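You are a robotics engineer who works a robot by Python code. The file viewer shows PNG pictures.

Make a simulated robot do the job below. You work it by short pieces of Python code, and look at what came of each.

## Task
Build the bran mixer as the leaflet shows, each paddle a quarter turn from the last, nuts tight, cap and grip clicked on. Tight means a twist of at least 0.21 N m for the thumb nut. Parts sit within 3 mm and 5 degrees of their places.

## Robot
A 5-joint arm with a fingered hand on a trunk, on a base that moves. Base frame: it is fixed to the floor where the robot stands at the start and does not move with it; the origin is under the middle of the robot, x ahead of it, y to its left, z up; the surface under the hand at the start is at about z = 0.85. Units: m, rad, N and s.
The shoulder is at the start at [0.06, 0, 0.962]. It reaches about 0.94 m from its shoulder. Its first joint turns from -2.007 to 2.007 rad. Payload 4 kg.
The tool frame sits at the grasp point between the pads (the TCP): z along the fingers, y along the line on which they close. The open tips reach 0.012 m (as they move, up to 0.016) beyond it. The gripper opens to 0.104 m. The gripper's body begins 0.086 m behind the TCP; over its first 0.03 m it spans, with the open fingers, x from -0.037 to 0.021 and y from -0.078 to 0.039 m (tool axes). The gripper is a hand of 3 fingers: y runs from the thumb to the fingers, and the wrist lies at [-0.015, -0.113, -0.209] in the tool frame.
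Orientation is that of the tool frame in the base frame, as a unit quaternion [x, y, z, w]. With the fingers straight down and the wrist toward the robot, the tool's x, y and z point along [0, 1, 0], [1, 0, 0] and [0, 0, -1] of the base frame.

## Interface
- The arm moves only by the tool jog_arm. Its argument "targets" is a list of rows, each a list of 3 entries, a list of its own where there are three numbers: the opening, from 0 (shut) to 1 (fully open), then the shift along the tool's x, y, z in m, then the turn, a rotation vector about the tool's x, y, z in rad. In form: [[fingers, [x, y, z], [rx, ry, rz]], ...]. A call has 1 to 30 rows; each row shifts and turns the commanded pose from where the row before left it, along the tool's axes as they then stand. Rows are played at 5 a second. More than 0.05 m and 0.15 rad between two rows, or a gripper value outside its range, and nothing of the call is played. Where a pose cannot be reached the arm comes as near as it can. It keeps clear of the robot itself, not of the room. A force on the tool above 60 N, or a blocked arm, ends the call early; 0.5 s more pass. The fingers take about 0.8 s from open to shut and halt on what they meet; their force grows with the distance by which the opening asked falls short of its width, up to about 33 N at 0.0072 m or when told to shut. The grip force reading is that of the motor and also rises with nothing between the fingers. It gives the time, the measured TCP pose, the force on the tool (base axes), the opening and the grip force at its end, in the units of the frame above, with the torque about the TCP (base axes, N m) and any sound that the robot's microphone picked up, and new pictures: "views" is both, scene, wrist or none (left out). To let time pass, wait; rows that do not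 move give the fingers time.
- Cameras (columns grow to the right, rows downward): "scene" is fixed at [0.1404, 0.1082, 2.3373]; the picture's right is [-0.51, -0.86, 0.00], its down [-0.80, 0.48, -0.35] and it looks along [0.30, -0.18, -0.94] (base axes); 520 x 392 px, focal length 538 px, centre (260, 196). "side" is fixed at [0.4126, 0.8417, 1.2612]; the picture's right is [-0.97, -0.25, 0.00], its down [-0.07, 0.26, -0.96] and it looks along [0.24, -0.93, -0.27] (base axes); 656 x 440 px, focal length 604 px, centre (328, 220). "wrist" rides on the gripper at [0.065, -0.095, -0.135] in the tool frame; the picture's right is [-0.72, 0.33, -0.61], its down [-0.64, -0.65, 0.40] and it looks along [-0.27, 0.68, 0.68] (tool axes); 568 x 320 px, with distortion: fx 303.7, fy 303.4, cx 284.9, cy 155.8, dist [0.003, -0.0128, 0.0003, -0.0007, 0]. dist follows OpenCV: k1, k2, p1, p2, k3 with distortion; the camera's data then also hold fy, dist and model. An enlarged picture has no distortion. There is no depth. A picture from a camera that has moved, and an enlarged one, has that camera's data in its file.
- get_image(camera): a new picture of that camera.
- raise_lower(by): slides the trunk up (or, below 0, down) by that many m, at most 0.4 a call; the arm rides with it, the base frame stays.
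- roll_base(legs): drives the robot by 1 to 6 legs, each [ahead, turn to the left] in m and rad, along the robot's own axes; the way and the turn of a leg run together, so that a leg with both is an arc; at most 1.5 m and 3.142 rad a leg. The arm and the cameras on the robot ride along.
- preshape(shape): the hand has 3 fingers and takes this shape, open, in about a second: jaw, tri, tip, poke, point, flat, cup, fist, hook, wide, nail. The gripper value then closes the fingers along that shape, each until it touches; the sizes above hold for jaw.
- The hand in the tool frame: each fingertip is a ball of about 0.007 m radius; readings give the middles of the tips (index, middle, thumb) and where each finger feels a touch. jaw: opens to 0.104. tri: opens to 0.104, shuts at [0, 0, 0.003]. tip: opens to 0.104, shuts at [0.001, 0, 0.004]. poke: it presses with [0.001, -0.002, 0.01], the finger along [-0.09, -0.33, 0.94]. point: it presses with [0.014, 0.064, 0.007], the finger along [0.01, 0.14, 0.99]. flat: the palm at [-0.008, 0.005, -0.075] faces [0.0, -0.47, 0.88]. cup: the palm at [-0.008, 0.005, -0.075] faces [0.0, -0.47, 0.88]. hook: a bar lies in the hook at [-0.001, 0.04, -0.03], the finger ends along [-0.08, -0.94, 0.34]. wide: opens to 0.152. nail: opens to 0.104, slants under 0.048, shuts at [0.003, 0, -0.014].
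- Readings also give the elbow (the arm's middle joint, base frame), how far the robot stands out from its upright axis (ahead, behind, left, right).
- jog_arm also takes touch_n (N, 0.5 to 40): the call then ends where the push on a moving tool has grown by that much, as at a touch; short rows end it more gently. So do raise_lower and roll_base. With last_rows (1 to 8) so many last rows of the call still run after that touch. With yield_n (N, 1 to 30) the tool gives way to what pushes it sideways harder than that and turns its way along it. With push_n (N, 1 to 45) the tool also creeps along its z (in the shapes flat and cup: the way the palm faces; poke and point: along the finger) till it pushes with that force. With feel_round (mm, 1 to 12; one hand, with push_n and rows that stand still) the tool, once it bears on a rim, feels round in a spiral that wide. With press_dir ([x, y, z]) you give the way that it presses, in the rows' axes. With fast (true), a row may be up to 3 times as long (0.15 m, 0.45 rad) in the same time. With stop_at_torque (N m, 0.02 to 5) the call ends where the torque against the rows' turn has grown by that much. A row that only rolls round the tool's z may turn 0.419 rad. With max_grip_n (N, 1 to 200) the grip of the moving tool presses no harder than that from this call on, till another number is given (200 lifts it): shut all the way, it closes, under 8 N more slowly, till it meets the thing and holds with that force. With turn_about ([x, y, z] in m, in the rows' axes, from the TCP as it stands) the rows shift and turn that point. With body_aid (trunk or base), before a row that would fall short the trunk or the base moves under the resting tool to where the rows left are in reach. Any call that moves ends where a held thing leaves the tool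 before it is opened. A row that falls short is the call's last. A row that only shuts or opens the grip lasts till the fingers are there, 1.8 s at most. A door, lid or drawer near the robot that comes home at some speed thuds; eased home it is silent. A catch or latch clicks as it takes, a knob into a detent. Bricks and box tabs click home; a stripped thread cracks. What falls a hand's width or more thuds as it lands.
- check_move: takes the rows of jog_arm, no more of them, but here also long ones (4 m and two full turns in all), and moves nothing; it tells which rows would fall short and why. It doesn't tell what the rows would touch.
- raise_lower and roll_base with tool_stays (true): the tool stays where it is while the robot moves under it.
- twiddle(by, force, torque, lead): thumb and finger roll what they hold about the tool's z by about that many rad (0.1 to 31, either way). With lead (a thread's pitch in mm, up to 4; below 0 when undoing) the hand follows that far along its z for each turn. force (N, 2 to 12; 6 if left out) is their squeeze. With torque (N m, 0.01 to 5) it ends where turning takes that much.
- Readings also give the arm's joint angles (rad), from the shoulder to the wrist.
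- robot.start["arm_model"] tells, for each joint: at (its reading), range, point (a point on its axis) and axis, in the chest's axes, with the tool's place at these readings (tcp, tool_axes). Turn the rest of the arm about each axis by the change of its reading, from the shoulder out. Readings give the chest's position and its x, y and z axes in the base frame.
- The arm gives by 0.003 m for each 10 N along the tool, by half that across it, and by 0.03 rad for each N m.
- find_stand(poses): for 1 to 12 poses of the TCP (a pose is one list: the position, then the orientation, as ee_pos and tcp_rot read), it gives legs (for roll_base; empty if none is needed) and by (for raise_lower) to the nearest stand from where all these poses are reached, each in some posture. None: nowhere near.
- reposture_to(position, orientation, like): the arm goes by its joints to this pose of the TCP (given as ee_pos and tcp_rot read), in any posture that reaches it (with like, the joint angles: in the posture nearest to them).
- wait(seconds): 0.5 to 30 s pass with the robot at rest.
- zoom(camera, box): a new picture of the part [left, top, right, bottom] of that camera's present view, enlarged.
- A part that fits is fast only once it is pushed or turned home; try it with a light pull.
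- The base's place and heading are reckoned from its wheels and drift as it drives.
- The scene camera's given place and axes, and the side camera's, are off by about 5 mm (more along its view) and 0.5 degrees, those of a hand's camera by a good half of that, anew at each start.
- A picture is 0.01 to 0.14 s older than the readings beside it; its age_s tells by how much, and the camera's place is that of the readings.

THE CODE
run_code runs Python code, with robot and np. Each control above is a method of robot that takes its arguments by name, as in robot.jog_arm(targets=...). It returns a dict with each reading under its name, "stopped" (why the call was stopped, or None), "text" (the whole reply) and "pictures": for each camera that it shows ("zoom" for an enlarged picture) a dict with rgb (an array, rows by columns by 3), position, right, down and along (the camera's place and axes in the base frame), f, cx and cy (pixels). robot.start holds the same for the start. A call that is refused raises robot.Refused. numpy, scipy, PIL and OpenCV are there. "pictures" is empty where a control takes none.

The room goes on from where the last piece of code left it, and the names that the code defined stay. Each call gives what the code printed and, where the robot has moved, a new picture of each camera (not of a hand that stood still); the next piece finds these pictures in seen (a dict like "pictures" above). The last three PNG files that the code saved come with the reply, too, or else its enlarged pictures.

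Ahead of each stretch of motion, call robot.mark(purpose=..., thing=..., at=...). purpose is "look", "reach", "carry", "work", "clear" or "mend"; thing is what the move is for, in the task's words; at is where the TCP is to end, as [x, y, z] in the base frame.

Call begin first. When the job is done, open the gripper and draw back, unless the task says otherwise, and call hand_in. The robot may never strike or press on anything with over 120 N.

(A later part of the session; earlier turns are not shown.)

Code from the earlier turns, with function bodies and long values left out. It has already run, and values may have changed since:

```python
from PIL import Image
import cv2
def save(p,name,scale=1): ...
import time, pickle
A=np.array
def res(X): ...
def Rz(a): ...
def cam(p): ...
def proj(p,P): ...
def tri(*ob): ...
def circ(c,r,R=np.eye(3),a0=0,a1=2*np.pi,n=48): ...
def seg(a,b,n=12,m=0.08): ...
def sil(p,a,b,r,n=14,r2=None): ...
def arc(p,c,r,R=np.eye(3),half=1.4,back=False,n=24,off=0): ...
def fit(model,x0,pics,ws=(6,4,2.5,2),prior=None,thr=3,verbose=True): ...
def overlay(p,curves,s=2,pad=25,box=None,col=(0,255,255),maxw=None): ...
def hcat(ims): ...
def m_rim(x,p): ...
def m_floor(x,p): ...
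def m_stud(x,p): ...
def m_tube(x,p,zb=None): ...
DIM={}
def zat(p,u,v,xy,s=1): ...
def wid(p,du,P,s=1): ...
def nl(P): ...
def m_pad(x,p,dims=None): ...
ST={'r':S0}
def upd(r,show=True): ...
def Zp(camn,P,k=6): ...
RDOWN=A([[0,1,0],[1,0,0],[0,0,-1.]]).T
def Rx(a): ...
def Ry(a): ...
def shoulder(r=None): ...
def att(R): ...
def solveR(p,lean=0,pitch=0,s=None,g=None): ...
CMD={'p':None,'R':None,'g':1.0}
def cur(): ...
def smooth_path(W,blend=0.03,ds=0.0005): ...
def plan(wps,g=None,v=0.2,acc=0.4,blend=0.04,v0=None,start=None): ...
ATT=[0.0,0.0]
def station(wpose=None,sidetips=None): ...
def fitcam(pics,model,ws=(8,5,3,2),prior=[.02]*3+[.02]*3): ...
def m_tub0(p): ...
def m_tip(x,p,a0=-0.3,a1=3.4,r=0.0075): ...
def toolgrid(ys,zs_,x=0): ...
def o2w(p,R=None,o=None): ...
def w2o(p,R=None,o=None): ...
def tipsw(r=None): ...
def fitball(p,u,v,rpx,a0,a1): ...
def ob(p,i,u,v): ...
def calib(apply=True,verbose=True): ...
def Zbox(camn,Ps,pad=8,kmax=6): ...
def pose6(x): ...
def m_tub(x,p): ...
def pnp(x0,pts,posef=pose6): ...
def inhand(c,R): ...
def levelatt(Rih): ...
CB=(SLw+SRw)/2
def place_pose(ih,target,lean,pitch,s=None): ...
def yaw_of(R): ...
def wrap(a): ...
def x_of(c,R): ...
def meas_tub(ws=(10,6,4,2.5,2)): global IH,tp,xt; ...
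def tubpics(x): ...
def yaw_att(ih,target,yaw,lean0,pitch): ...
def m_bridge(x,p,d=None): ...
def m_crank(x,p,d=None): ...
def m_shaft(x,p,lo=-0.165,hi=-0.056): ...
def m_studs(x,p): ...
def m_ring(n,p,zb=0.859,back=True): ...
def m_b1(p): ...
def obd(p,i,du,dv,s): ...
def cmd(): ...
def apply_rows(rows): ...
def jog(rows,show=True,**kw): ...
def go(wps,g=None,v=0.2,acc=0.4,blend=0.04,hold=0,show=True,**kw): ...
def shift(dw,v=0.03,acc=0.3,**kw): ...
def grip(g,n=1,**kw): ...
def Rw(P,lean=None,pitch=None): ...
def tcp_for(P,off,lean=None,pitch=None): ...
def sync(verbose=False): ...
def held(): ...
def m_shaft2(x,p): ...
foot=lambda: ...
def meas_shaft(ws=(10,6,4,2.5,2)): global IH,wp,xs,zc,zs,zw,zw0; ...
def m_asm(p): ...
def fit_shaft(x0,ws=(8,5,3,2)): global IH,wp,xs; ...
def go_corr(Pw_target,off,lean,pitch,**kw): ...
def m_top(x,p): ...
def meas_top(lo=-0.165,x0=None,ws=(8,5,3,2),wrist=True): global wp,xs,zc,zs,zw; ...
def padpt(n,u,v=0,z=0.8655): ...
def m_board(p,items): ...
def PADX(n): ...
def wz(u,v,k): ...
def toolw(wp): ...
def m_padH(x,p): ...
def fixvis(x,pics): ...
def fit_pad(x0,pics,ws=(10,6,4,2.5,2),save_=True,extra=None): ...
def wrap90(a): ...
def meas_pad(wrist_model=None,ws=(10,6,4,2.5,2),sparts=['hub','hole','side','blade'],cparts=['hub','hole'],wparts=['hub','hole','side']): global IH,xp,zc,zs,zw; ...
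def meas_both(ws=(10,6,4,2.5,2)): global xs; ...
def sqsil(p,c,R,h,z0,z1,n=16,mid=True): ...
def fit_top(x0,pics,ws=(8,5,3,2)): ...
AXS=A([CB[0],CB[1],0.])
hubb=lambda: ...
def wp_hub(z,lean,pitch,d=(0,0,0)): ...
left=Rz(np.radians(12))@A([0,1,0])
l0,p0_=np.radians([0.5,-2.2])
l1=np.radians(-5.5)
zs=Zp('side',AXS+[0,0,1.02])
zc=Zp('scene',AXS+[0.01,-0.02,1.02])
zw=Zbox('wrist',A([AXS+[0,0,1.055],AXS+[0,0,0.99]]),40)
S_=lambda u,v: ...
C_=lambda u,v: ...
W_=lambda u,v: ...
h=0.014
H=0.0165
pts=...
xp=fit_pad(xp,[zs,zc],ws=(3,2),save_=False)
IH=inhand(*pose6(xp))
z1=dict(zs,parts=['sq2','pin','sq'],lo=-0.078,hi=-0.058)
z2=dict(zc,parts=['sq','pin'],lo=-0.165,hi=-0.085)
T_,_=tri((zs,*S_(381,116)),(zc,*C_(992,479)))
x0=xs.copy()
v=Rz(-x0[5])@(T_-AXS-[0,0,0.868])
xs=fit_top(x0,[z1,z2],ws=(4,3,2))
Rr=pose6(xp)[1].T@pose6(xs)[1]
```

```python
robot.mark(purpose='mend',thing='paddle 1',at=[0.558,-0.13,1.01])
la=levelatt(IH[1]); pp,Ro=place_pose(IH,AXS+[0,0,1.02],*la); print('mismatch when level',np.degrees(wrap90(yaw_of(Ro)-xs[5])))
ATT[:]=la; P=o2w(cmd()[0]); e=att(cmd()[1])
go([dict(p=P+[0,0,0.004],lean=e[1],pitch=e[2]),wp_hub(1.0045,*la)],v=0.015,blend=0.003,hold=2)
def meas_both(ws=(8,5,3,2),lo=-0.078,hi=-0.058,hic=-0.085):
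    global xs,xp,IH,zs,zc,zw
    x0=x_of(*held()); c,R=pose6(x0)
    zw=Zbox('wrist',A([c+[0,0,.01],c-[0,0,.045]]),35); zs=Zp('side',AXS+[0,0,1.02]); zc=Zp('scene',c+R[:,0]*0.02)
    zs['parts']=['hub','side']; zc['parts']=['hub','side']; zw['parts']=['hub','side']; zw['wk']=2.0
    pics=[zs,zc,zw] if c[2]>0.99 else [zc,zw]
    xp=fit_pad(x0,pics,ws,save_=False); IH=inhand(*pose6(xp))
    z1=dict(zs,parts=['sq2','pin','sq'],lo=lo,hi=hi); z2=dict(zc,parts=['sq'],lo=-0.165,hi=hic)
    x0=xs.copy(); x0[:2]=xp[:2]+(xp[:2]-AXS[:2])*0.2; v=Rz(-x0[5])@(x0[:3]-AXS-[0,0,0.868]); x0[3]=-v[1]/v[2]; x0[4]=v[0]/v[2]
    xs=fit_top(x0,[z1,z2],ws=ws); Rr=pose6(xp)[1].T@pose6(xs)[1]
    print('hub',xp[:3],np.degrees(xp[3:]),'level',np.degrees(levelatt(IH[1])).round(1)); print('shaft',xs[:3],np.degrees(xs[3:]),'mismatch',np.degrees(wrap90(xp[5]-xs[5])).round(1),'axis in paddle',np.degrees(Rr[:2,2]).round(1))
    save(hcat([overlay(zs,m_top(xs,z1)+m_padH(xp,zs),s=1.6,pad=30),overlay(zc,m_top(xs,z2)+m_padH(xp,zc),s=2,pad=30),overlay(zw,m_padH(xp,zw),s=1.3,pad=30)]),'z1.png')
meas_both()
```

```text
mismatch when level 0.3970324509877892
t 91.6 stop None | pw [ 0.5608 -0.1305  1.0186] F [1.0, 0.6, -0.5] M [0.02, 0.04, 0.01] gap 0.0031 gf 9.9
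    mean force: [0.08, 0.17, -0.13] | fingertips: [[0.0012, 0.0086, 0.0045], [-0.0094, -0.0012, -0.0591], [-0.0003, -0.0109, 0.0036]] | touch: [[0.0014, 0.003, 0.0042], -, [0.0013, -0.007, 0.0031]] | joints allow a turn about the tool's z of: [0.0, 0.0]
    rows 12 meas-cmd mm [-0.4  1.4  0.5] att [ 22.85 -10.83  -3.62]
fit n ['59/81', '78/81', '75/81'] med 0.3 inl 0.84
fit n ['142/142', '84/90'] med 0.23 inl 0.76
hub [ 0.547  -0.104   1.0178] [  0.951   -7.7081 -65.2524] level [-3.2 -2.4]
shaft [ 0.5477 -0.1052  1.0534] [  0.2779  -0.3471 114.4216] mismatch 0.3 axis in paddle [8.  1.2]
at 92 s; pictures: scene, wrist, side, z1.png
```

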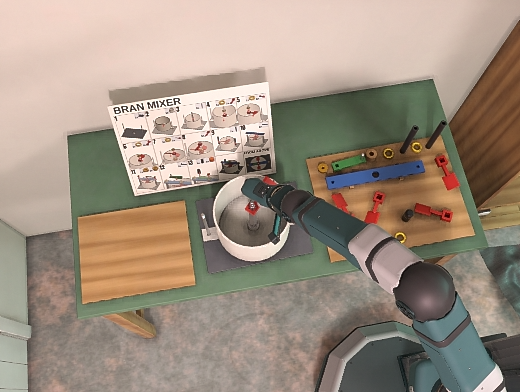

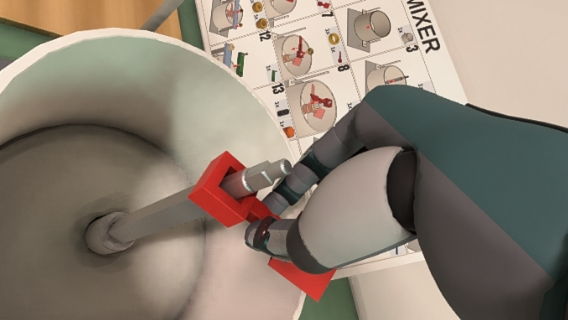

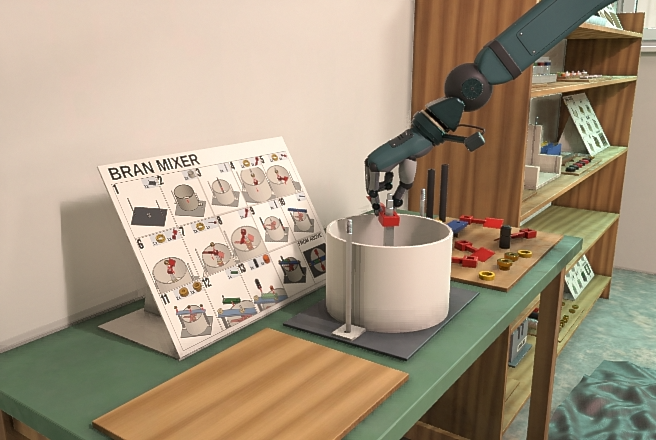

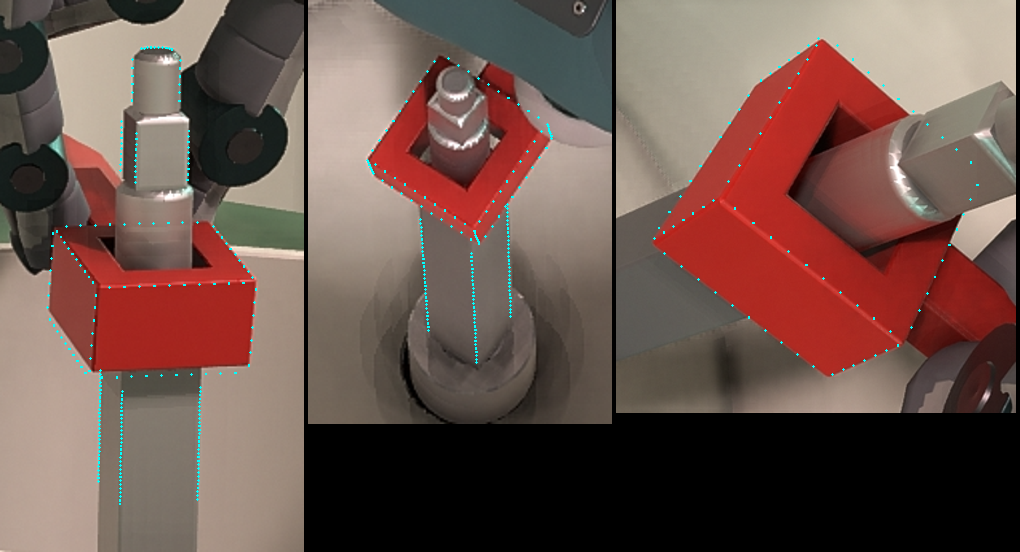

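```python
robot.mark(purpose='carry',thing='paddle 1',at=[0.558,-0.13,0.985])
shift([0,0,-0.014],v=0.012,touch_n=2.5,hold=2)
meas_both(lo=-0.085,hi=-0.072,hic=-0.095)
```

```text
t 93.6 stop None | pw [ 0.5624 -0.131   1.0054] F [-0.6, -0.2, 0.8] M [-0.02, 0.02, 0.01] gap 0.0031 gf 10.4
    mean force: [0.28, -0.22, -0.04] | fingertips: [[0.0006, 0.0087, 0.0038], [-0.0094, -0.0012, -0.0591], [-0.0003, -0.0109, 0.0036]] | touch: [[0.0011, 0.0041, 0.0041], -, [0.0005, -0.0055, 0.0029]] | joints allow a turn about the tool's z of: [0.0, 0.0]
    rows 9 meas-cmd mm [1.2 0.9 1.2] att [ 22.85 -10.83  -3.62]
fit n ['56/81', '76/81', '76/81'] med 0.46 inl 0.89
fit n ['142/142', '84/90'] med 0.23 inl 0.88
hub [ 0.548  -0.1037  1.006 ] [  0.2232  -4.8506 -65.5848] level [-6.  -3.3]
shaft [ 0.5489 -0.1055  1.0536] [  0.5325  -0.6615 115.242 ] mismatch -0.8 axis in paddle [5.5 0.8]
at 94 s; pictures: scene, wrist, side, z1.png
```

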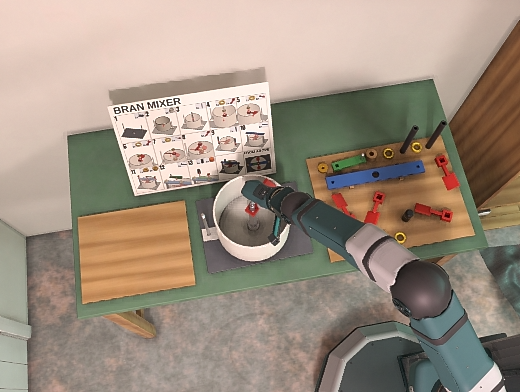

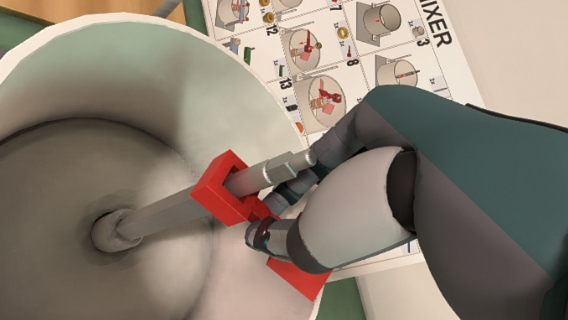

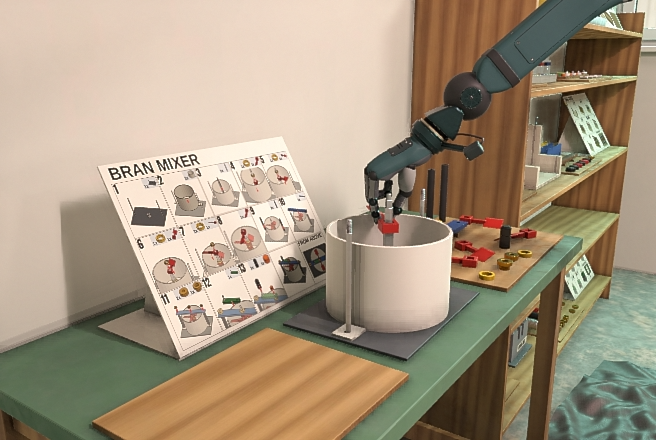

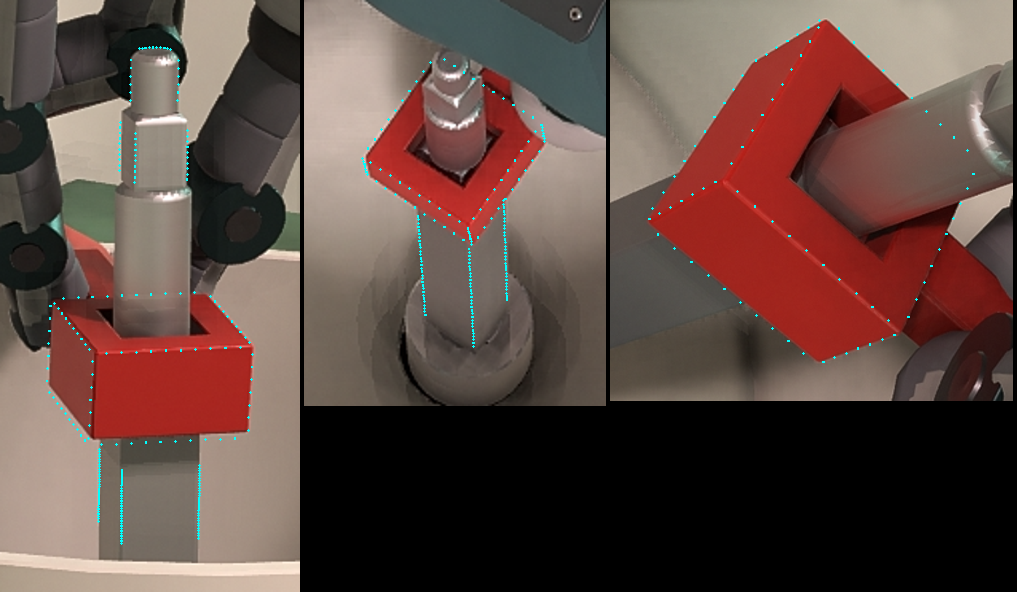

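```python
l1,p1=np.radians([-1.5,-3.0]); ATT[:]=[l1,p1]
def tcp_pad(z,lean,pitch,r=0.0302):
    "TCP at height z with the hub kept on the axis"
    off=A([IH[0][0],IH[0][1],0]); p=tcp_for(AXS+[0,0,z],off,lean,pitch); p[2]=z
    return dict(p=p,lean=lean,pitch=pitch)
IH=(A([0.0305,-0.003,-0.005]),IH[1]); keepIH=IH
go([tcp_pad(0.997,np.radians(-7),p1),tcp_pad(0.978,l1,p1)],v=0.02,blend=0.004,touch_n=2.5,hold=2)
meas_both(lo=-0.06,hi=-0.055,hic=-0.125)
```

```text
t 96.8 stop None | pw [ 0.5565 -0.1337  0.9793] F [-0.6, -1.1, 0.4] M [0.01, 0.0, -0.02] gap 0.0028 gf 10.2
    mean force: [0.75, 0.03, 0.21] | fingertips: [[0.0006, 0.0087, 0.0038], [-0.0094, -0.0012, -0.0591], [-0.0003, -0.0109, 0.0036]] | touch: [[0.0015, 0.0054, 0.0042], -, [0.0001, -0.0049, 0.0022]] | joints allow a turn about the tool's z of: [0.0, 0.0]
    rows 15 meas-cmd mm [1.1 0.5 1.3] att [11.34 -1.42 -2.79]
fit n ['80/81', '74/81'] med 0.32 inl 0.85
fit n ['136/142', '78/90'] med 0.18 inl 0.9
hub [ 0.5467 -0.1048  0.9834] [ -0.5519  -1.0711 -74.6488] level [-0.3 -3.3]
shaft [ 0.5462 -0.1036  1.0538] [  0.0596   0.6754 110.3455] mismatch -5.0 axis in paddle [ 0.4 -0.6]
at 97 s; pictures: scene, wrist, side, z1.png
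```

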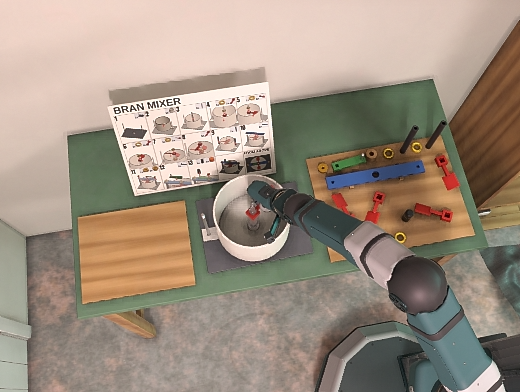

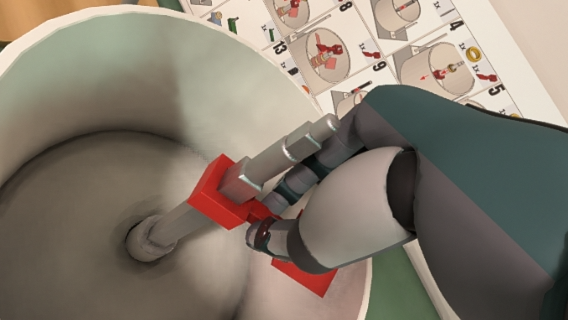

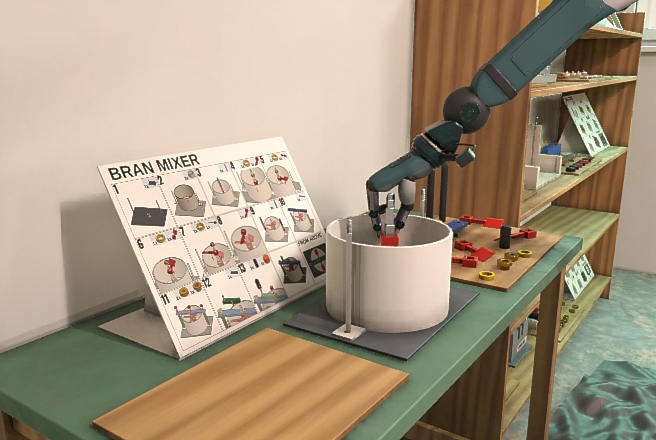

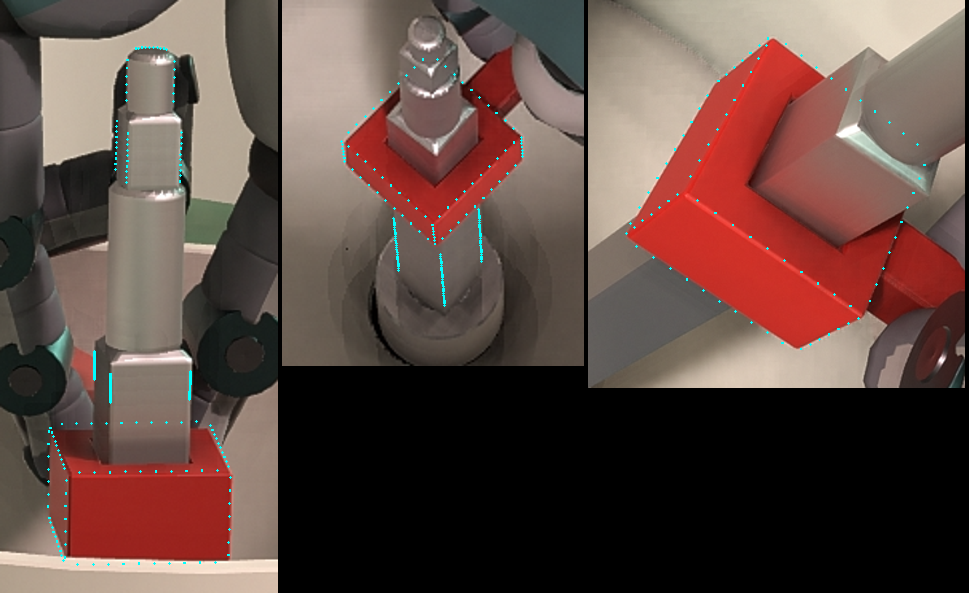

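```python
IH=(A([0.031,-0.003,-0.005]),IH[1]); l1,p1=np.radians([0.5,-1.8]); ATT[:]=[l1,p1]
go([tcp_pad(0.965,l1,p1),tcp_pad(0.890,l1,p1)],v=0.025,blend=0.004,touch_n=2.5)
zc=Zp('scene',AXS+[0.01,-0.02,0.92],5); zw=wz(250,200,2.5); save(hcat([zc['rgb'],zw['rgb']]),'z1.png',1.3)
```

```text
t 101.4 stop stopped in row 19: the force on the tool changed by as much as was asked; the commanded pose now lies on the row's line, as far along as the tool got | pw [ 0.5542 -0.1332  0.8927] F [-0.8, 0.2, 2.2] M [0.03, -0.03, 0.02] gap 0.002 gf 10.1
    fingertips: [[0.0014, 0.0091, 0.0041], [-0.0094, -0.0012, -0.0591], [0.0004, -0.01, 0.0023]] | touch: [[0.0014, 0.0044, 0.0037], -, [0.0011, -0.0049, 0.0039]] | joints allow a turn about the tool's z of: [0.0, 0.0] | stopped in row 19: the force on the tool changed by as much as was asked; the commanded pose now lies on the row's line, as far along as the tool got
    rows 19 meas-cmd mm [0.9 1.  1. ] att [ 8.77  0.42 -1.9 ]
at 101 s; pictures: scene, wrist, side, z1.png
```

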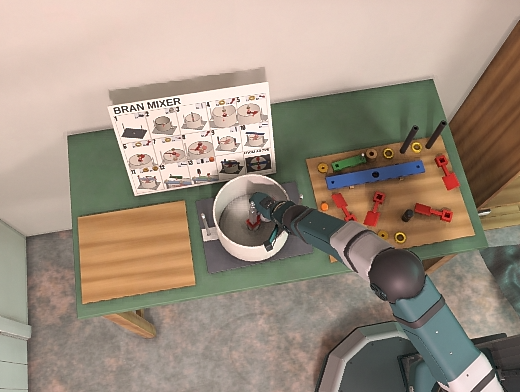

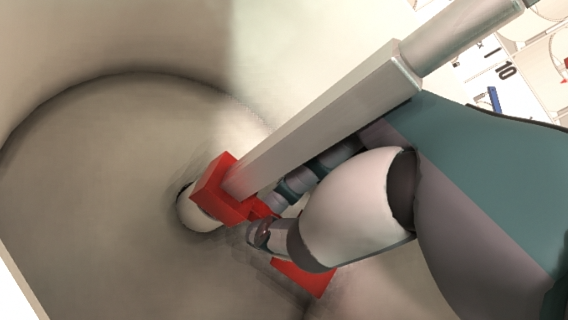

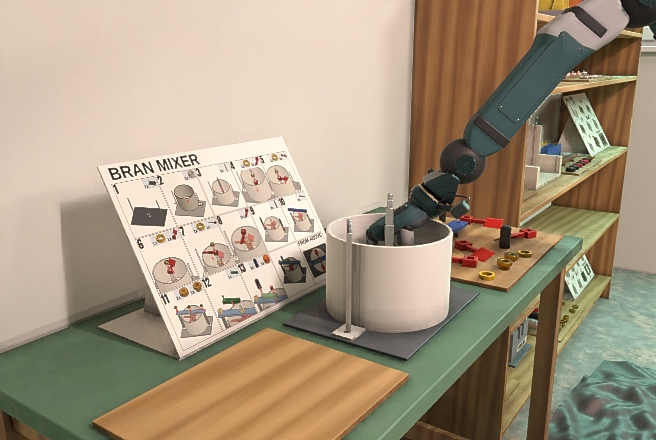

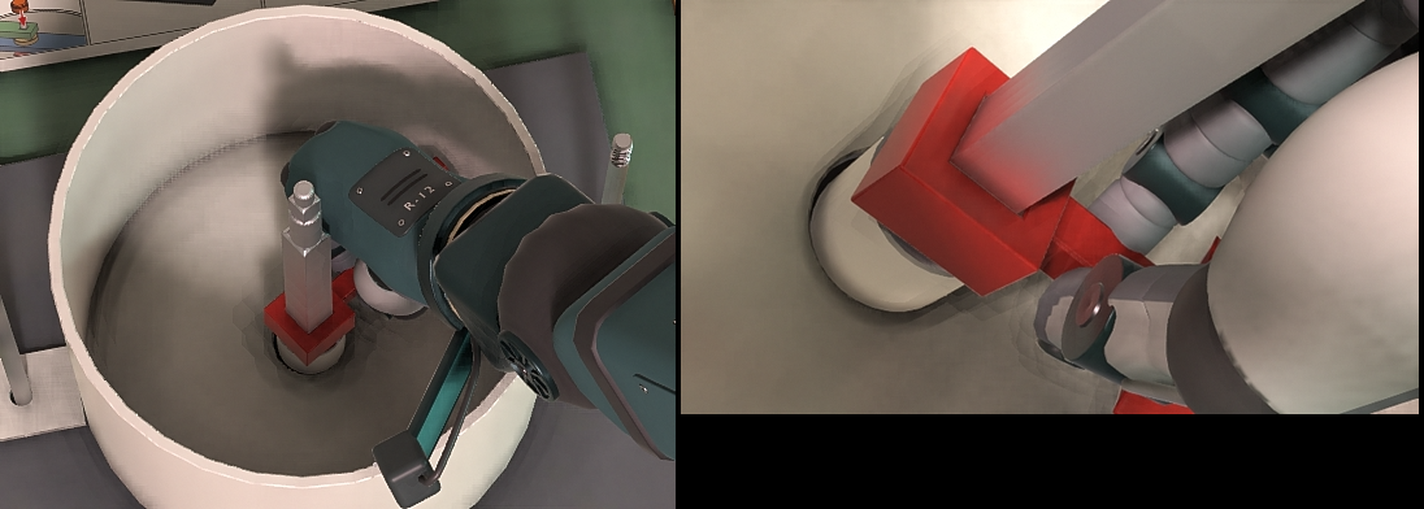

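```python
robot.mark(purpose='clear',thing='paddle 1',at=[0.555,-0.136,1.08])
grip(0.17,1)
P=o2w(cmd()[0]); rt=-left
go([P+[0,0,0.03]+rt*0.003,dict(p=[P[0]+rt[0]*.003,P[1]+rt[1]*.003,1.03]),dict(p=[0.50,-0.17,1.085],lean=0,pitch=0)],v=0.15,blend=0.03)
def ringP(n,z=0.8655): return A([DIM[n][0],DIM[n][1],z])
robot.mark(purpose='reach',thing='ring 1',at=[float(a) for a in ringP('R1')])
def shape(s):
    r=upd(robot.preshape(shape=s),False); CMD['g']=1.0; sync()
shape('jaw'); ATT[:]=[0,0]
Pg=tcp_for(ringP('R1'),[-0.002,0,0.004])
go([dict(p=[0.42,-0.25,1.085],g=0.6),dict(p=Pg+[0,0,0.10],g=0.42),dict(p=Pg+[0,0,0.018],g=0.42)],v=0.2,blend=0.06,hold=1)
zw=wz(240,200,2.0); zw0=wz(200,130,1.3); it=['R1','P1','bridge']
wp=fitcam([zw,zw0],lambda p:m_board(p,it),ws=(7,4,2.5,2))
print('tool by camera - by readings',((toolw(wp)[0]-o2w(cur()[0]))*1000).round(1))
zs=Zp('side',AXS+[0,0,1.0]); zc=Zp('scene',AXS+[0,-0.02,0.95],5); z1=dict(zs,parts=['sq2','pin','rnd','sq'],lo=-0.085,hi=-0.058); z2=dict(zc,parts=['sq','pin','rnd'],lo=-0.15,hi=-0.058)
xs[:2]=AXS[:2]; xs[3:5]=0; xs[5]=np.radians(107); xs=fit_top(xs,[z1,z2]); print(xs[:3],np.degrees(xs[3:]))
save(hcat([overlay(zw,m_board(zw,it),box='all',s=1.4),overlay(zc,m_top(xs,z2),box='all',s=1.2)]),'z1.png')
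```

```text
t 102.7 stop None | pw [ 0.5542 -0.1333  0.8923] F [-0.2, 0.6, 0.8] M [0.01, -0.01, -0.02] gap 0.0184 gf 0.1
    mean force: [-0.08, 0.05, 0.28] | fingertips: [[-0.0005, 0.0162, 0.0041], [-0.0074, -0.0037, -0.0494], [0.0003, -0.0171, 0.0028]] | joints allow a turn about the tool's z of: [0.0, 0.0]
    rows 1 meas-cmd mm [0.9 0.9 0.6] att [ 8.61  0.51 -1.83]
t 105.2 stop None | pw [ 0.5002 -0.1696  1.085 ] F [-0.7, 0.5, -0.4] M [-0.03, -0.02, 0.0] gap 0.0176 gf 0.0
    fingertips: [[-0.0005, 0.0162, 0.0041], [-0.0076, -0.0044, -0.0483], [0.0003, -0.0171, 0.0028]] | joints allow a turn about the tool's z of: [0.0, 0.0]
    rows 10 meas-cmd mm [0.2 0.4 0. ] att [ 7.13 -0.09 -0.08]
t 111.7 stop None | pw [ 0.3797 -0.2813  0.8876] F [0.2, 0.0, -0.1] M [-0.04, 0.02, -0.03] gap 0.0433 gf 0.1
    fingertips: [[0.0062, 0.0282, 0.0045], [-0.0106, 0.0292, 0.0038], [0.0003, -0.03, 0.0024]] | joints allow a turn about the tool's z of: [0.0, 0.0]
    rows 12 meas-cmd mm [-2.  -0.3  0.1] att [-4.62 -0.08 -0.08]
cam fit [ 0.002  -0.0366  0.0213  0.0026 -0.0067  0.0057] med 0.36 inl 0.92 170 sd [0.0103 0.006  0.0106 0.0016 0.0017 0.0015]
tool by camera - by readings [ 0.9 -1.1  1.7]
fit n ['169/170', '134/140'] med 0.33 inl 0.91
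[ 0.5467 -0.1044  1.0535] [ 0.3188 -0.0085 99.1967]
at 112 s; pictures: scene, wrist, side, z1.png
```

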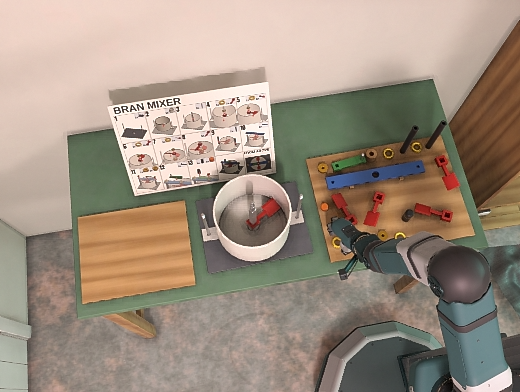

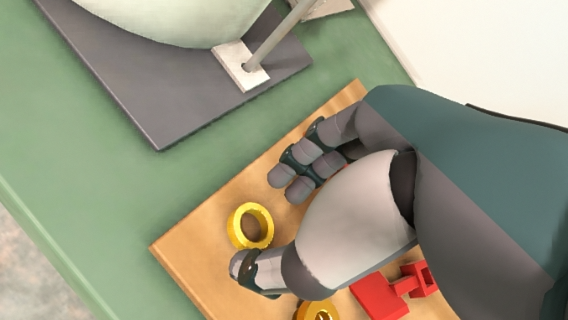

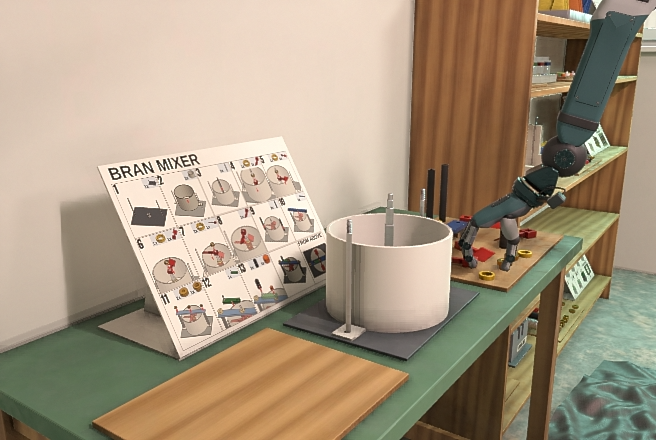

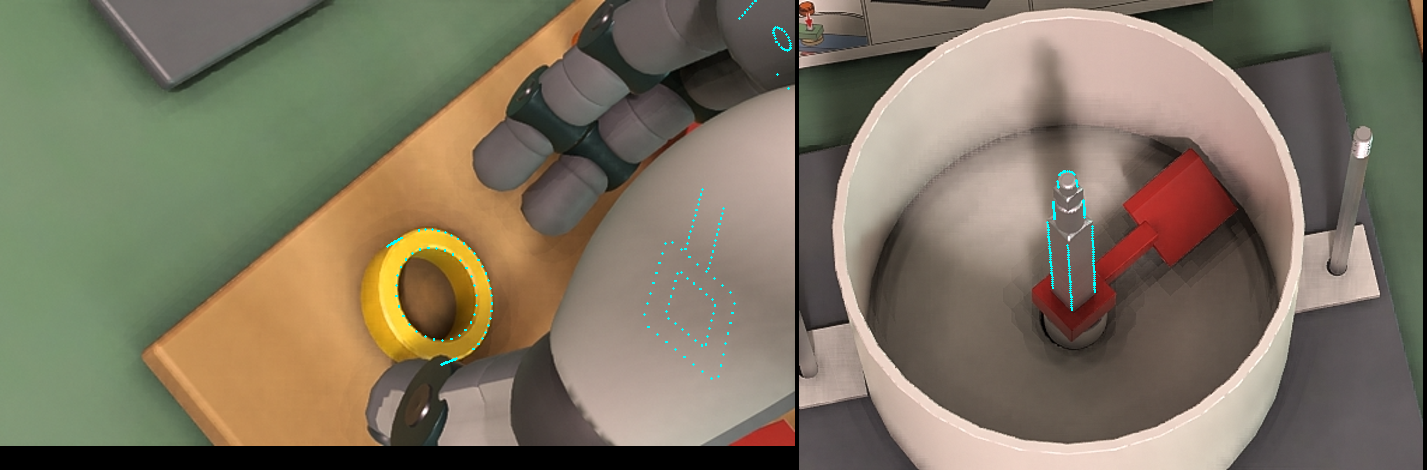

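```python
def touch_down(Pg,extra=0.003,v=0.02,tn=2.0):
    e=(cur()[0]-cmd()[0])*[1,1,0]*0.5
    return go([Pg-e+[0,0,0.008],Pg-e-[0,0,extra]],v=v,blend=0.004,touch_n=tn)
touch_down(Pg)
grip(0,1,max_grip_n=8)
robot.mark(purpose='carry',thing='ring 1',at=[float(AXS[0]),float(AXS[1]),0.985])
IH=inhand(A(DIM['R1'][:3])*[1,1,0]+[0,0,0.8666],np.eye(3))
shift([0,0,0.025],v=0.05,hold=1)
def m_ringH(x,p,ro=0.0148,ri=0.0104,H=0.0095):
    c,R=pose6([*x[:5],0]); return [circ(c,ro,R),circ(c,ri,R,n=40),arc(p,c-R[:,2]*H,ro,R,half=1.3)]+sil(p,c-R[:,2]*.001,c-R[:,2]*(H-.001),ro,n=6)
def colmask(p,f,r=4):
    hsv=cv2.cvtColor(p['rgb'],cv2.COLOR_RGB2HSV).astype(int); m=f(hsv[...,0],hsv[...,1],hsv[...,2]).astype(np.uint8)
    p['mask']=cv2.dilate(m,np.ones((2*r+1,2*r+1),np.uint8))>0; return p
YEL=lambda h,s,v:(h>15)&(h<35)&(s>150)
def meas_ring(cams=('side','scene','wrist'),model=m_ringH,mask=YEL,ws=(12,8,5,3,2),extra=None):
    global xg,IH,zs,zc,zw
    c,R=held(); v=np.cross([0,0,1],R[:,2]); x0=A([*c,v[0],v[1]]); pics=[]
    if 'side' in cams: zs=Zp('side',c-[0,0,0.01]); pics.append(zs)
    if 'scene' in cams: zc=Zp('scene',c); pics.append(zc)
    if 'wrist' in cams: zw=Zbox('wrist',A([c+[0,0,.01],c-[0,0,.03]]),35); zw['wk']=1.8; pics.append(zw)
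    if mask:
        for q in pics: colmask(q,mask,int(4*q.get('wk',1)))
    xg=fit(model,x0,pics,ws=ws,prior=[.02,.02,.02,.3,.3]); c,R=pose6([*xg,0]); IH=inhand(c,R)
    print('part',xg[:3],'tilt',np.degrees(xg[3:]).round(1),'in hand',IH[0],'level',np.degrees(levelatt(IH[1])).round(1))
    save(hcat([overlay(q,model(xg,q)+(extra(q) if extra else []),s=2 if q['cam']!='wrist' else 1.2,pad=45) for q in pics]),'z1.png')
meas_ring()
```

```text
t 113.5 stop stopped in row 6: the force on the tool changed by as much as was asked; the commanded pose now lies on the row's line, as far along as the tool got | pw [ 0.3813 -0.2812  0.8684] F [0.6, -0.4, 1.6] M [0.0, 0.01, -0.02] gap 0.0433 gf 0.1
    fingertips: [[0.0062, 0.0282, 0.0045], [-0.0106, 0.0292, 0.0038], [0.0, -0.0296, 0.0039]] | touch: [-, -, [0.0038, -0.033, 0.0117]] | joints allow a turn about the tool's z of: [0.0, 0.0] | stopped in row 6: the force on the tool changed by as much as was asked; the commanded pose now lies on the row's line, as far along as the tool got
    rows 6 meas-cmd mm [-0.1  0.8 -0.7] att [-4.62 -0.16 -0.01]
t 114.2 stop None | pw [ 0.3811 -0.2812  0.8688] F [-0.9, -0.4, 1.6] M [0.05, 0.06, -0.01] gap 0.0303 gf 0.0
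    mean force: [-0.31, 0.09, 1.36] | fingertips: [[0.0063, 0.0222, 0.0039], [-0.0111, 0.0211, 0.0038], [-0.0002, -0.0242, 0.0028]] | touch: [-, -, [0.0043, -0.0279, 0.0117]] | joints allow a turn about the tool's z of: [0.0, 0.0]
    rows 1 meas-cmd mm [-0.3  0.8 -0.3] att [-4.62 -0.16 -0.01]
t 115.8 stop None | pw [ 0.3792 -0.2821  0.8943] F [0.3, -0.3, -0.5] M [-0.01, 0.0, -0.04] gap 0.02 gf 8.3
    fingertips: [[0.0061, 0.0172, 0.004], [-0.0106, 0.0165, 0.0038], [0.0002, -0.0192, 0.0025]] | touch: [[0.0062, 0.0139, 0.0041], [-0.0076, 0.012, 0.0034], [0.0006, -0.0135, 0.0031]] | joints allow a turn about the tool's z of: [0.0, 0.0]
    rows 5 meas-cmd mm [-2.2 -0.1  0.2] att [-5.03  0.08 -0.08]
fit n ['82/124', '44/124', '48/124'] med 0.9 inl 0.56
part [ 0.3796 -0.2863  0.8898] tilt [ 2.5 -0.5] in hand [-0.0041  0.0007  0.0045] level [-2.5  0.2]
at 116 s; pictures: scene, wrist, side, z1.png
```

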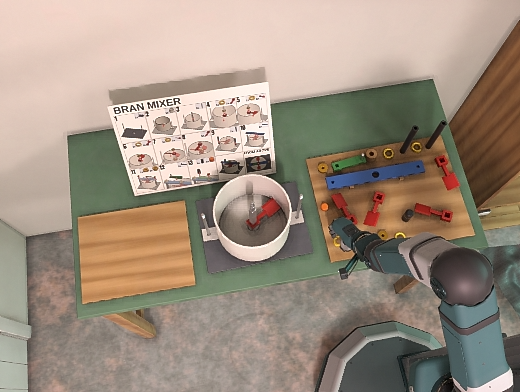

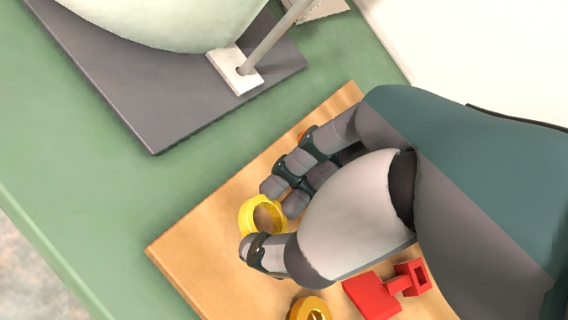

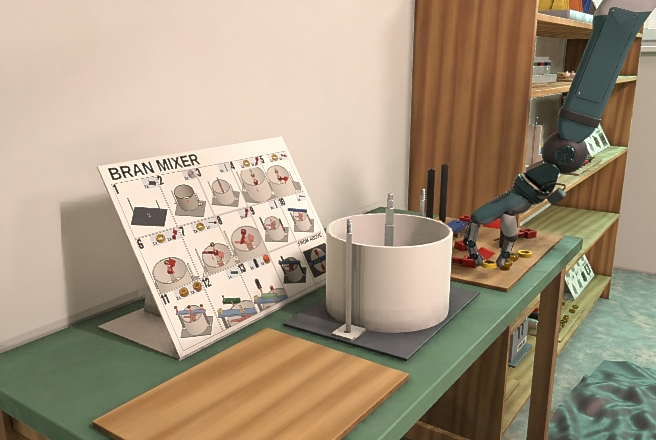

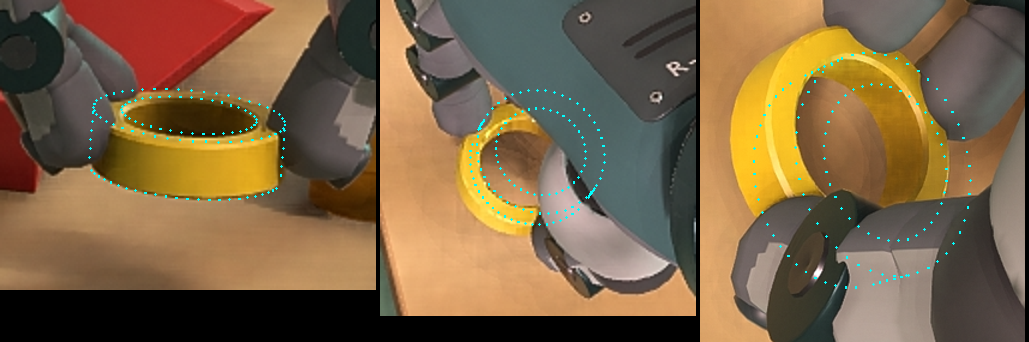

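```python
def gradim(p,sig):
    key=('_gr',sig)
    if key not in p:
        g=cv2.GaussianBlur(p['rgb'].astype(np.float32),(0,0),0.8); gx=cv2.Sobel(g,cv2.CV_32F,1,0)/8; gy=cv2.Sobel(g,cv2.CV_32F,0,1)/8
        a=(gx*gx).sum(2); b=(gx*gy).sum(2); c=(gy*gy).sum(2); m=np.sqrt(a+c)+1e-6; w=np.minimum(m/8,1)**2/m**2
        if 'mask' in p: w=w*p['mask']
        p[key]=[cv2.GaussianBlur(q*w,(0,0),sig)*sig for q in ((a-c),2*b)]
    return p[key]
def score(model,x,pics,sig):
    s=0
    for p in pics:
        cs=model(x,p); P=np.concatenate(cs); Tn=np.concatenate([np.gradient(c,axis=0) for c in cs]); U=proj(p,P); t=proj(p,P+Tn*0.01)-U; t/=np.linalg.norm(t,axis=1)[:,None]+1e-12
        g=gradim(p,sig*p.get('wk',1)); H,W=g[0].shape; i=np.clip(U[:,1].astype(int),0,H-1); j=np.clip(U[:,0].astype(int),0,W-1)
        s+=np.mean(g[0][i,j]*(t[:,1]**2-t[:,0]**2)+g[1][i,j]*(-2*t[:,0]*t[:,1]))
    return s
def search(model,x0,sd,pics,seed=0,n=120):
    rng=np.random.default_rng(seed); m=A(x0,float); Cv=np.diag(A(sd,float)**2); best=m
    for it,sig in enumerate([4,4,4,3,3,2,2,2,1.3,1.3]):
        X=rng.multivariate_normal(m,Cv,n*(3 if it==0 else 1)); X[0]=best; sc_=A([score(model,x,pics,sig) for x in X])-0.01*(((X-x0)/A(sd))**2).sum(1); E=X[np.argsort(-sc_)[:n//7]]
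        best=E[0]; Cv=0.75*((E-m).T@(E-m)/len(E)*0.5+np.cov(E.T)*0.5)+0.25*Cv*0.6; m=E.mean(0)
    return best
YEL=lambda h,s,v:(h>19)&(h<35)&(s>170)
def meas_ring(cams=('side','scene','wrist'),model=m_ringH,mask=YEL,ws=(3,2.5,2),extra=None,sd=[.003,.003,.002,.12,.12]):
    global xg,IH,zs,zc,zw
    c,R=held(); v=np.cross([0,0,1],R[:,2]); x0=A([*c,v[0],v[1]]); pics=[]
    if 'side' in cams: zs=Zp('side',c-[0,0,0.01]); pics.append(zs)
    if 'scene' in cams: zc=Zp('scene',c); pics.append(zc)
    if 'wrist' in cams: zw=Zbox('wrist',A([c+[0,0,.01],c-[0,0,.03]]),35); zw['wk']=2.0; pics.append(zw)
    if mask:
        for q in pics: colmask(q,mask,int(3*q.get('wk',1)))
    x1=search(model,x0,sd,pics)
    xg=fit(model,x1,pics,ws=ws,prior=[.02,.02,.02,.3,.3]); c,R=pose6([*xg,0]); IH=inhand(c,R)
    print('part',xg[:3],'tilt',np.degrees(xg[3:]).round(1),'in hand',IH[0],'level',np.degrees(levelatt(IH[1])).round(1))
    save(hcat([overlay(q,model(xg,q)+(extra(q) if extra else []),s=2 if q['cam']!='wrist' else 1.2,pad=45) for q in pics]),'z1.png')
IH=(A([0,-0.001,0.003]),RDOWN.T); t0=time.time(); meas_ring(); print(time.time()-t0)
```

```text
fit n ['62/124', '65/124', '81/124'] med 0.94 inl 0.54
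part [ 0.3798 -0.2809  0.8913] tilt [1.2 2.9] in hand [0.0013 0.0005 0.003 ] level [-0.8 -3. ]
8.102888822555542
at 116 s; pictures: z1.png
```

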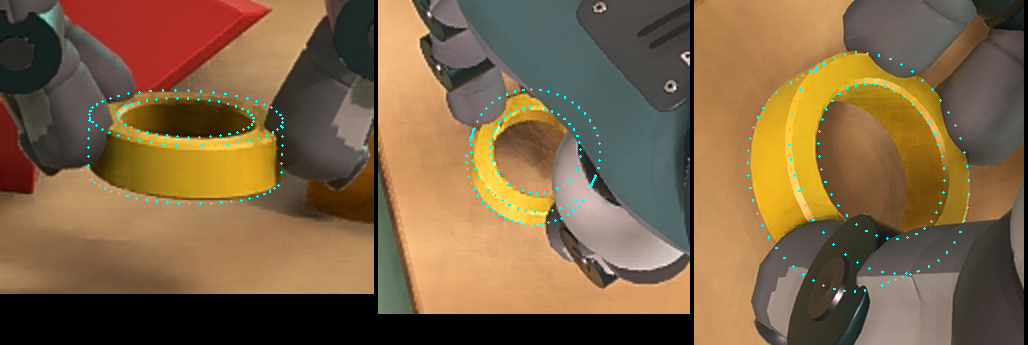

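```python
ATT[:]=levelatt(IH[1]); P=o2w(cmd()[0])
Pt=tcp_for(AXS+[0,0,1.0535+0.0095+0.004],IH[0])
go([dict(p=P+[0,0,0.19],lean=0,pitch=0),Pt+[0,0,0.025],Pt],v=0.18,acc=0.3,blend=0.06,hold=1)
ex=lambda q:m_top(xs,dict(q,parts=['rnd','pin']))
meas_ring(extra=ex,sd=[.0015,.0015,.001,.05,.05]); print('off mm',((xg[:2]-xs[:2])*1000).round(1))
```

```text
t 119.1 stop None | pw [ 0.545  -0.1061  1.071 ] F [-0.1, -0.2, -0.5] M [0.01, 0.01, 0.04] gap 0.0215 gf 8.0
    fingertips: [[0.0061, 0.0172, 0.004], [-0.0112, 0.0153, 0.0027], [0.0007, -0.0199, 0.003]] | touch: [[0.0056, 0.0131, 0.0034], [-0.0082, 0.0114, 0.0032], [0.0006, -0.0131, 0.0034]] | joints allow a turn about the tool's z of: [0.0, 0.0]
    rows 16 meas-cmd mm [-1.2  0.1  0.9] att [12.74 -0.65 -2.86]
fit n ['71/124', '45/124', '72/124'] med 0.45 inl 0.69
part [ 0.5422 -0.1042  1.0685] tilt [ 3.  -1.9] in hand [ 0.0026 -0.0025  0.0023] level [-3.2 -0.4]
off mm [-4.5  0.3]
at 119 s; pictures: scene, wrist, side, z1.png
```

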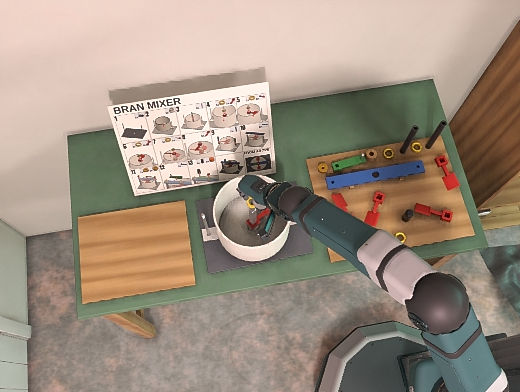

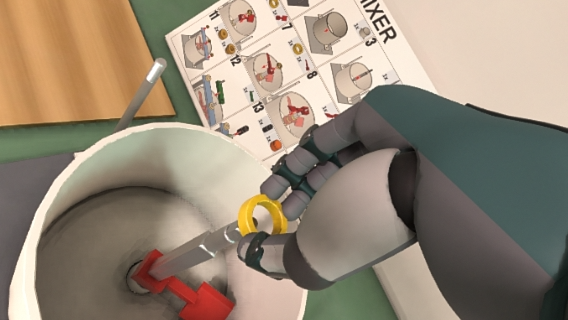

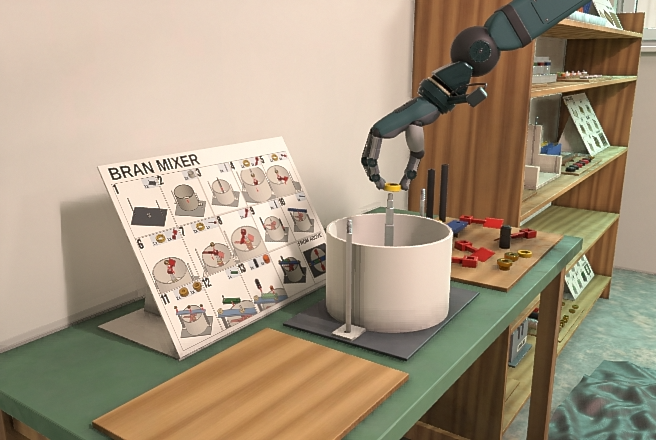

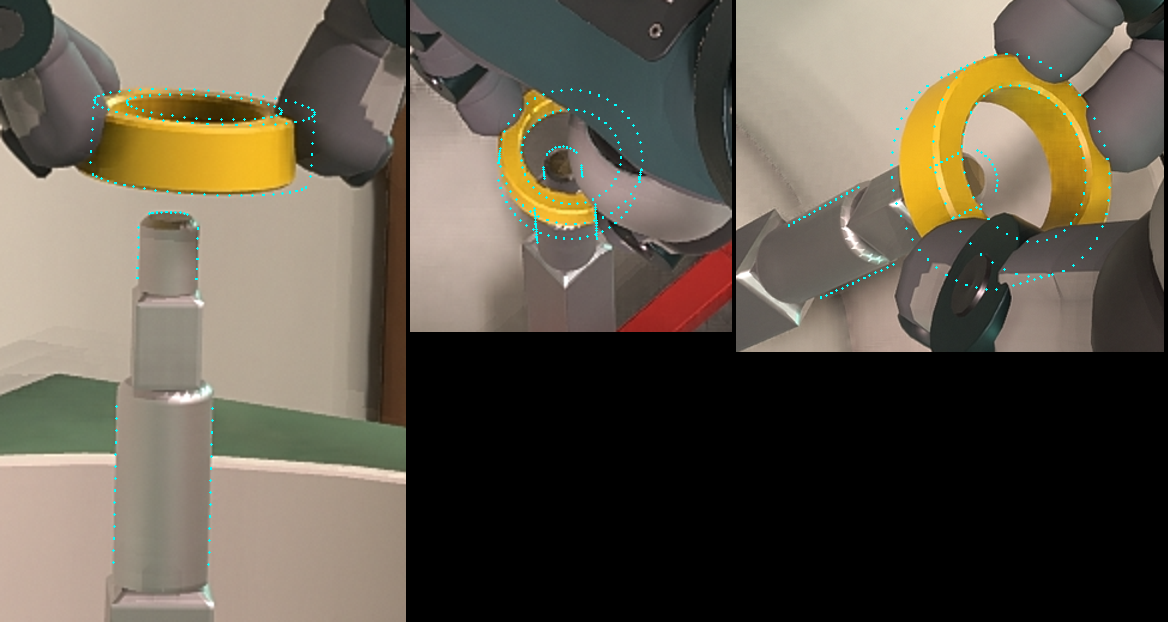

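```python
def touches():
    s=[l for l in ST['r']['text'].split('\n') if l.startswith('touch')]
    if not s: return [None]*3
    return [None if t is None else A(t) for t in eval(s[0].split(':',1)[1].replace('-,','None,').replace(', -]',', None]'))]
def touch_centre():
    T=A(touches()); Mx=np.c_[2*T[:,:2],np.ones(3)]; s=np.linalg.solve(Mx,(T[:,:2]**2).sum(1)); return A([s[0],s[1],T[:,2].mean()]),np.sqrt(s[2]+s[0]**2+s[1]**2)
tc,rr_=touch_centre(); p,R=o2w(*cur()); d=(xs[:3]-(p+R@tc))*[1,1,0]; print(tc,rr_,d)
P=o2w(cmd()[0])+d
go([P+[0,0,-0.005],[P[0],P[1],1.016]],v=0.06,blend=0.004)
go([[P[0],P[1],0.983]],v=0.025,touch_n=2.0)
zs=Zp('side',AXS+[0,0,1.02]); zw=wz(275,205,3.5); save(hcat([zs['rgb'],zw['rgb']]),'z1.png',1.2)
```

```text
[0.0001 0.0006 0.0033] 0.013672747424977887 [ 0.001   0.0015 -0.    ]
t 120.7 stop None | pw [ 0.546  -0.1047  1.0155] F [-0.5, 0.3, -0.4] M [-0.01, -0.01, 0.02] gap 0.0216 gf 8.0
    fingertips: [[0.0061, 0.0172, 0.004], [-0.0112, 0.0153, 0.0027], [0.0007, -0.0199, 0.003]] | touch: [[0.0063, 0.0134, 0.0038], [-0.0077, 0.0108, 0.0034], [0.001, -0.014, 0.0028]] | joints allow a turn about the tool's z of: [0.0, 0.0]
    rows 6 meas-cmd mm [-1.1  0.1 -0.5] att [12.9  -0.65 -2.86]
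t 122.6 stop None | pw [ 0.5462 -0.1055  0.9829] F [0.4, 1.5, 0.7] M [0.02, 0.01, 0.04] gap 0.0216 gf 8.0
    fingertips: [[0.0061, 0.0172, 0.004], [-0.0112, 0.0153, 0.0027], [-0.0001, -0.0193, 0.003]] | touch: [[0.0067, 0.0128, 0.004], [-0.0082, 0.011, 0.0031], [0.0009, -0.0133, 0.0033]] | joints allow a turn about the tool's z of: [0.0, 0.0]
    rows 7 meas-cmd mm [-0.9 -0.7 -0.1] att [12.9  -0.65 -2.86]
at 123 s; pictures: scene, wrist, side, z1.png
```

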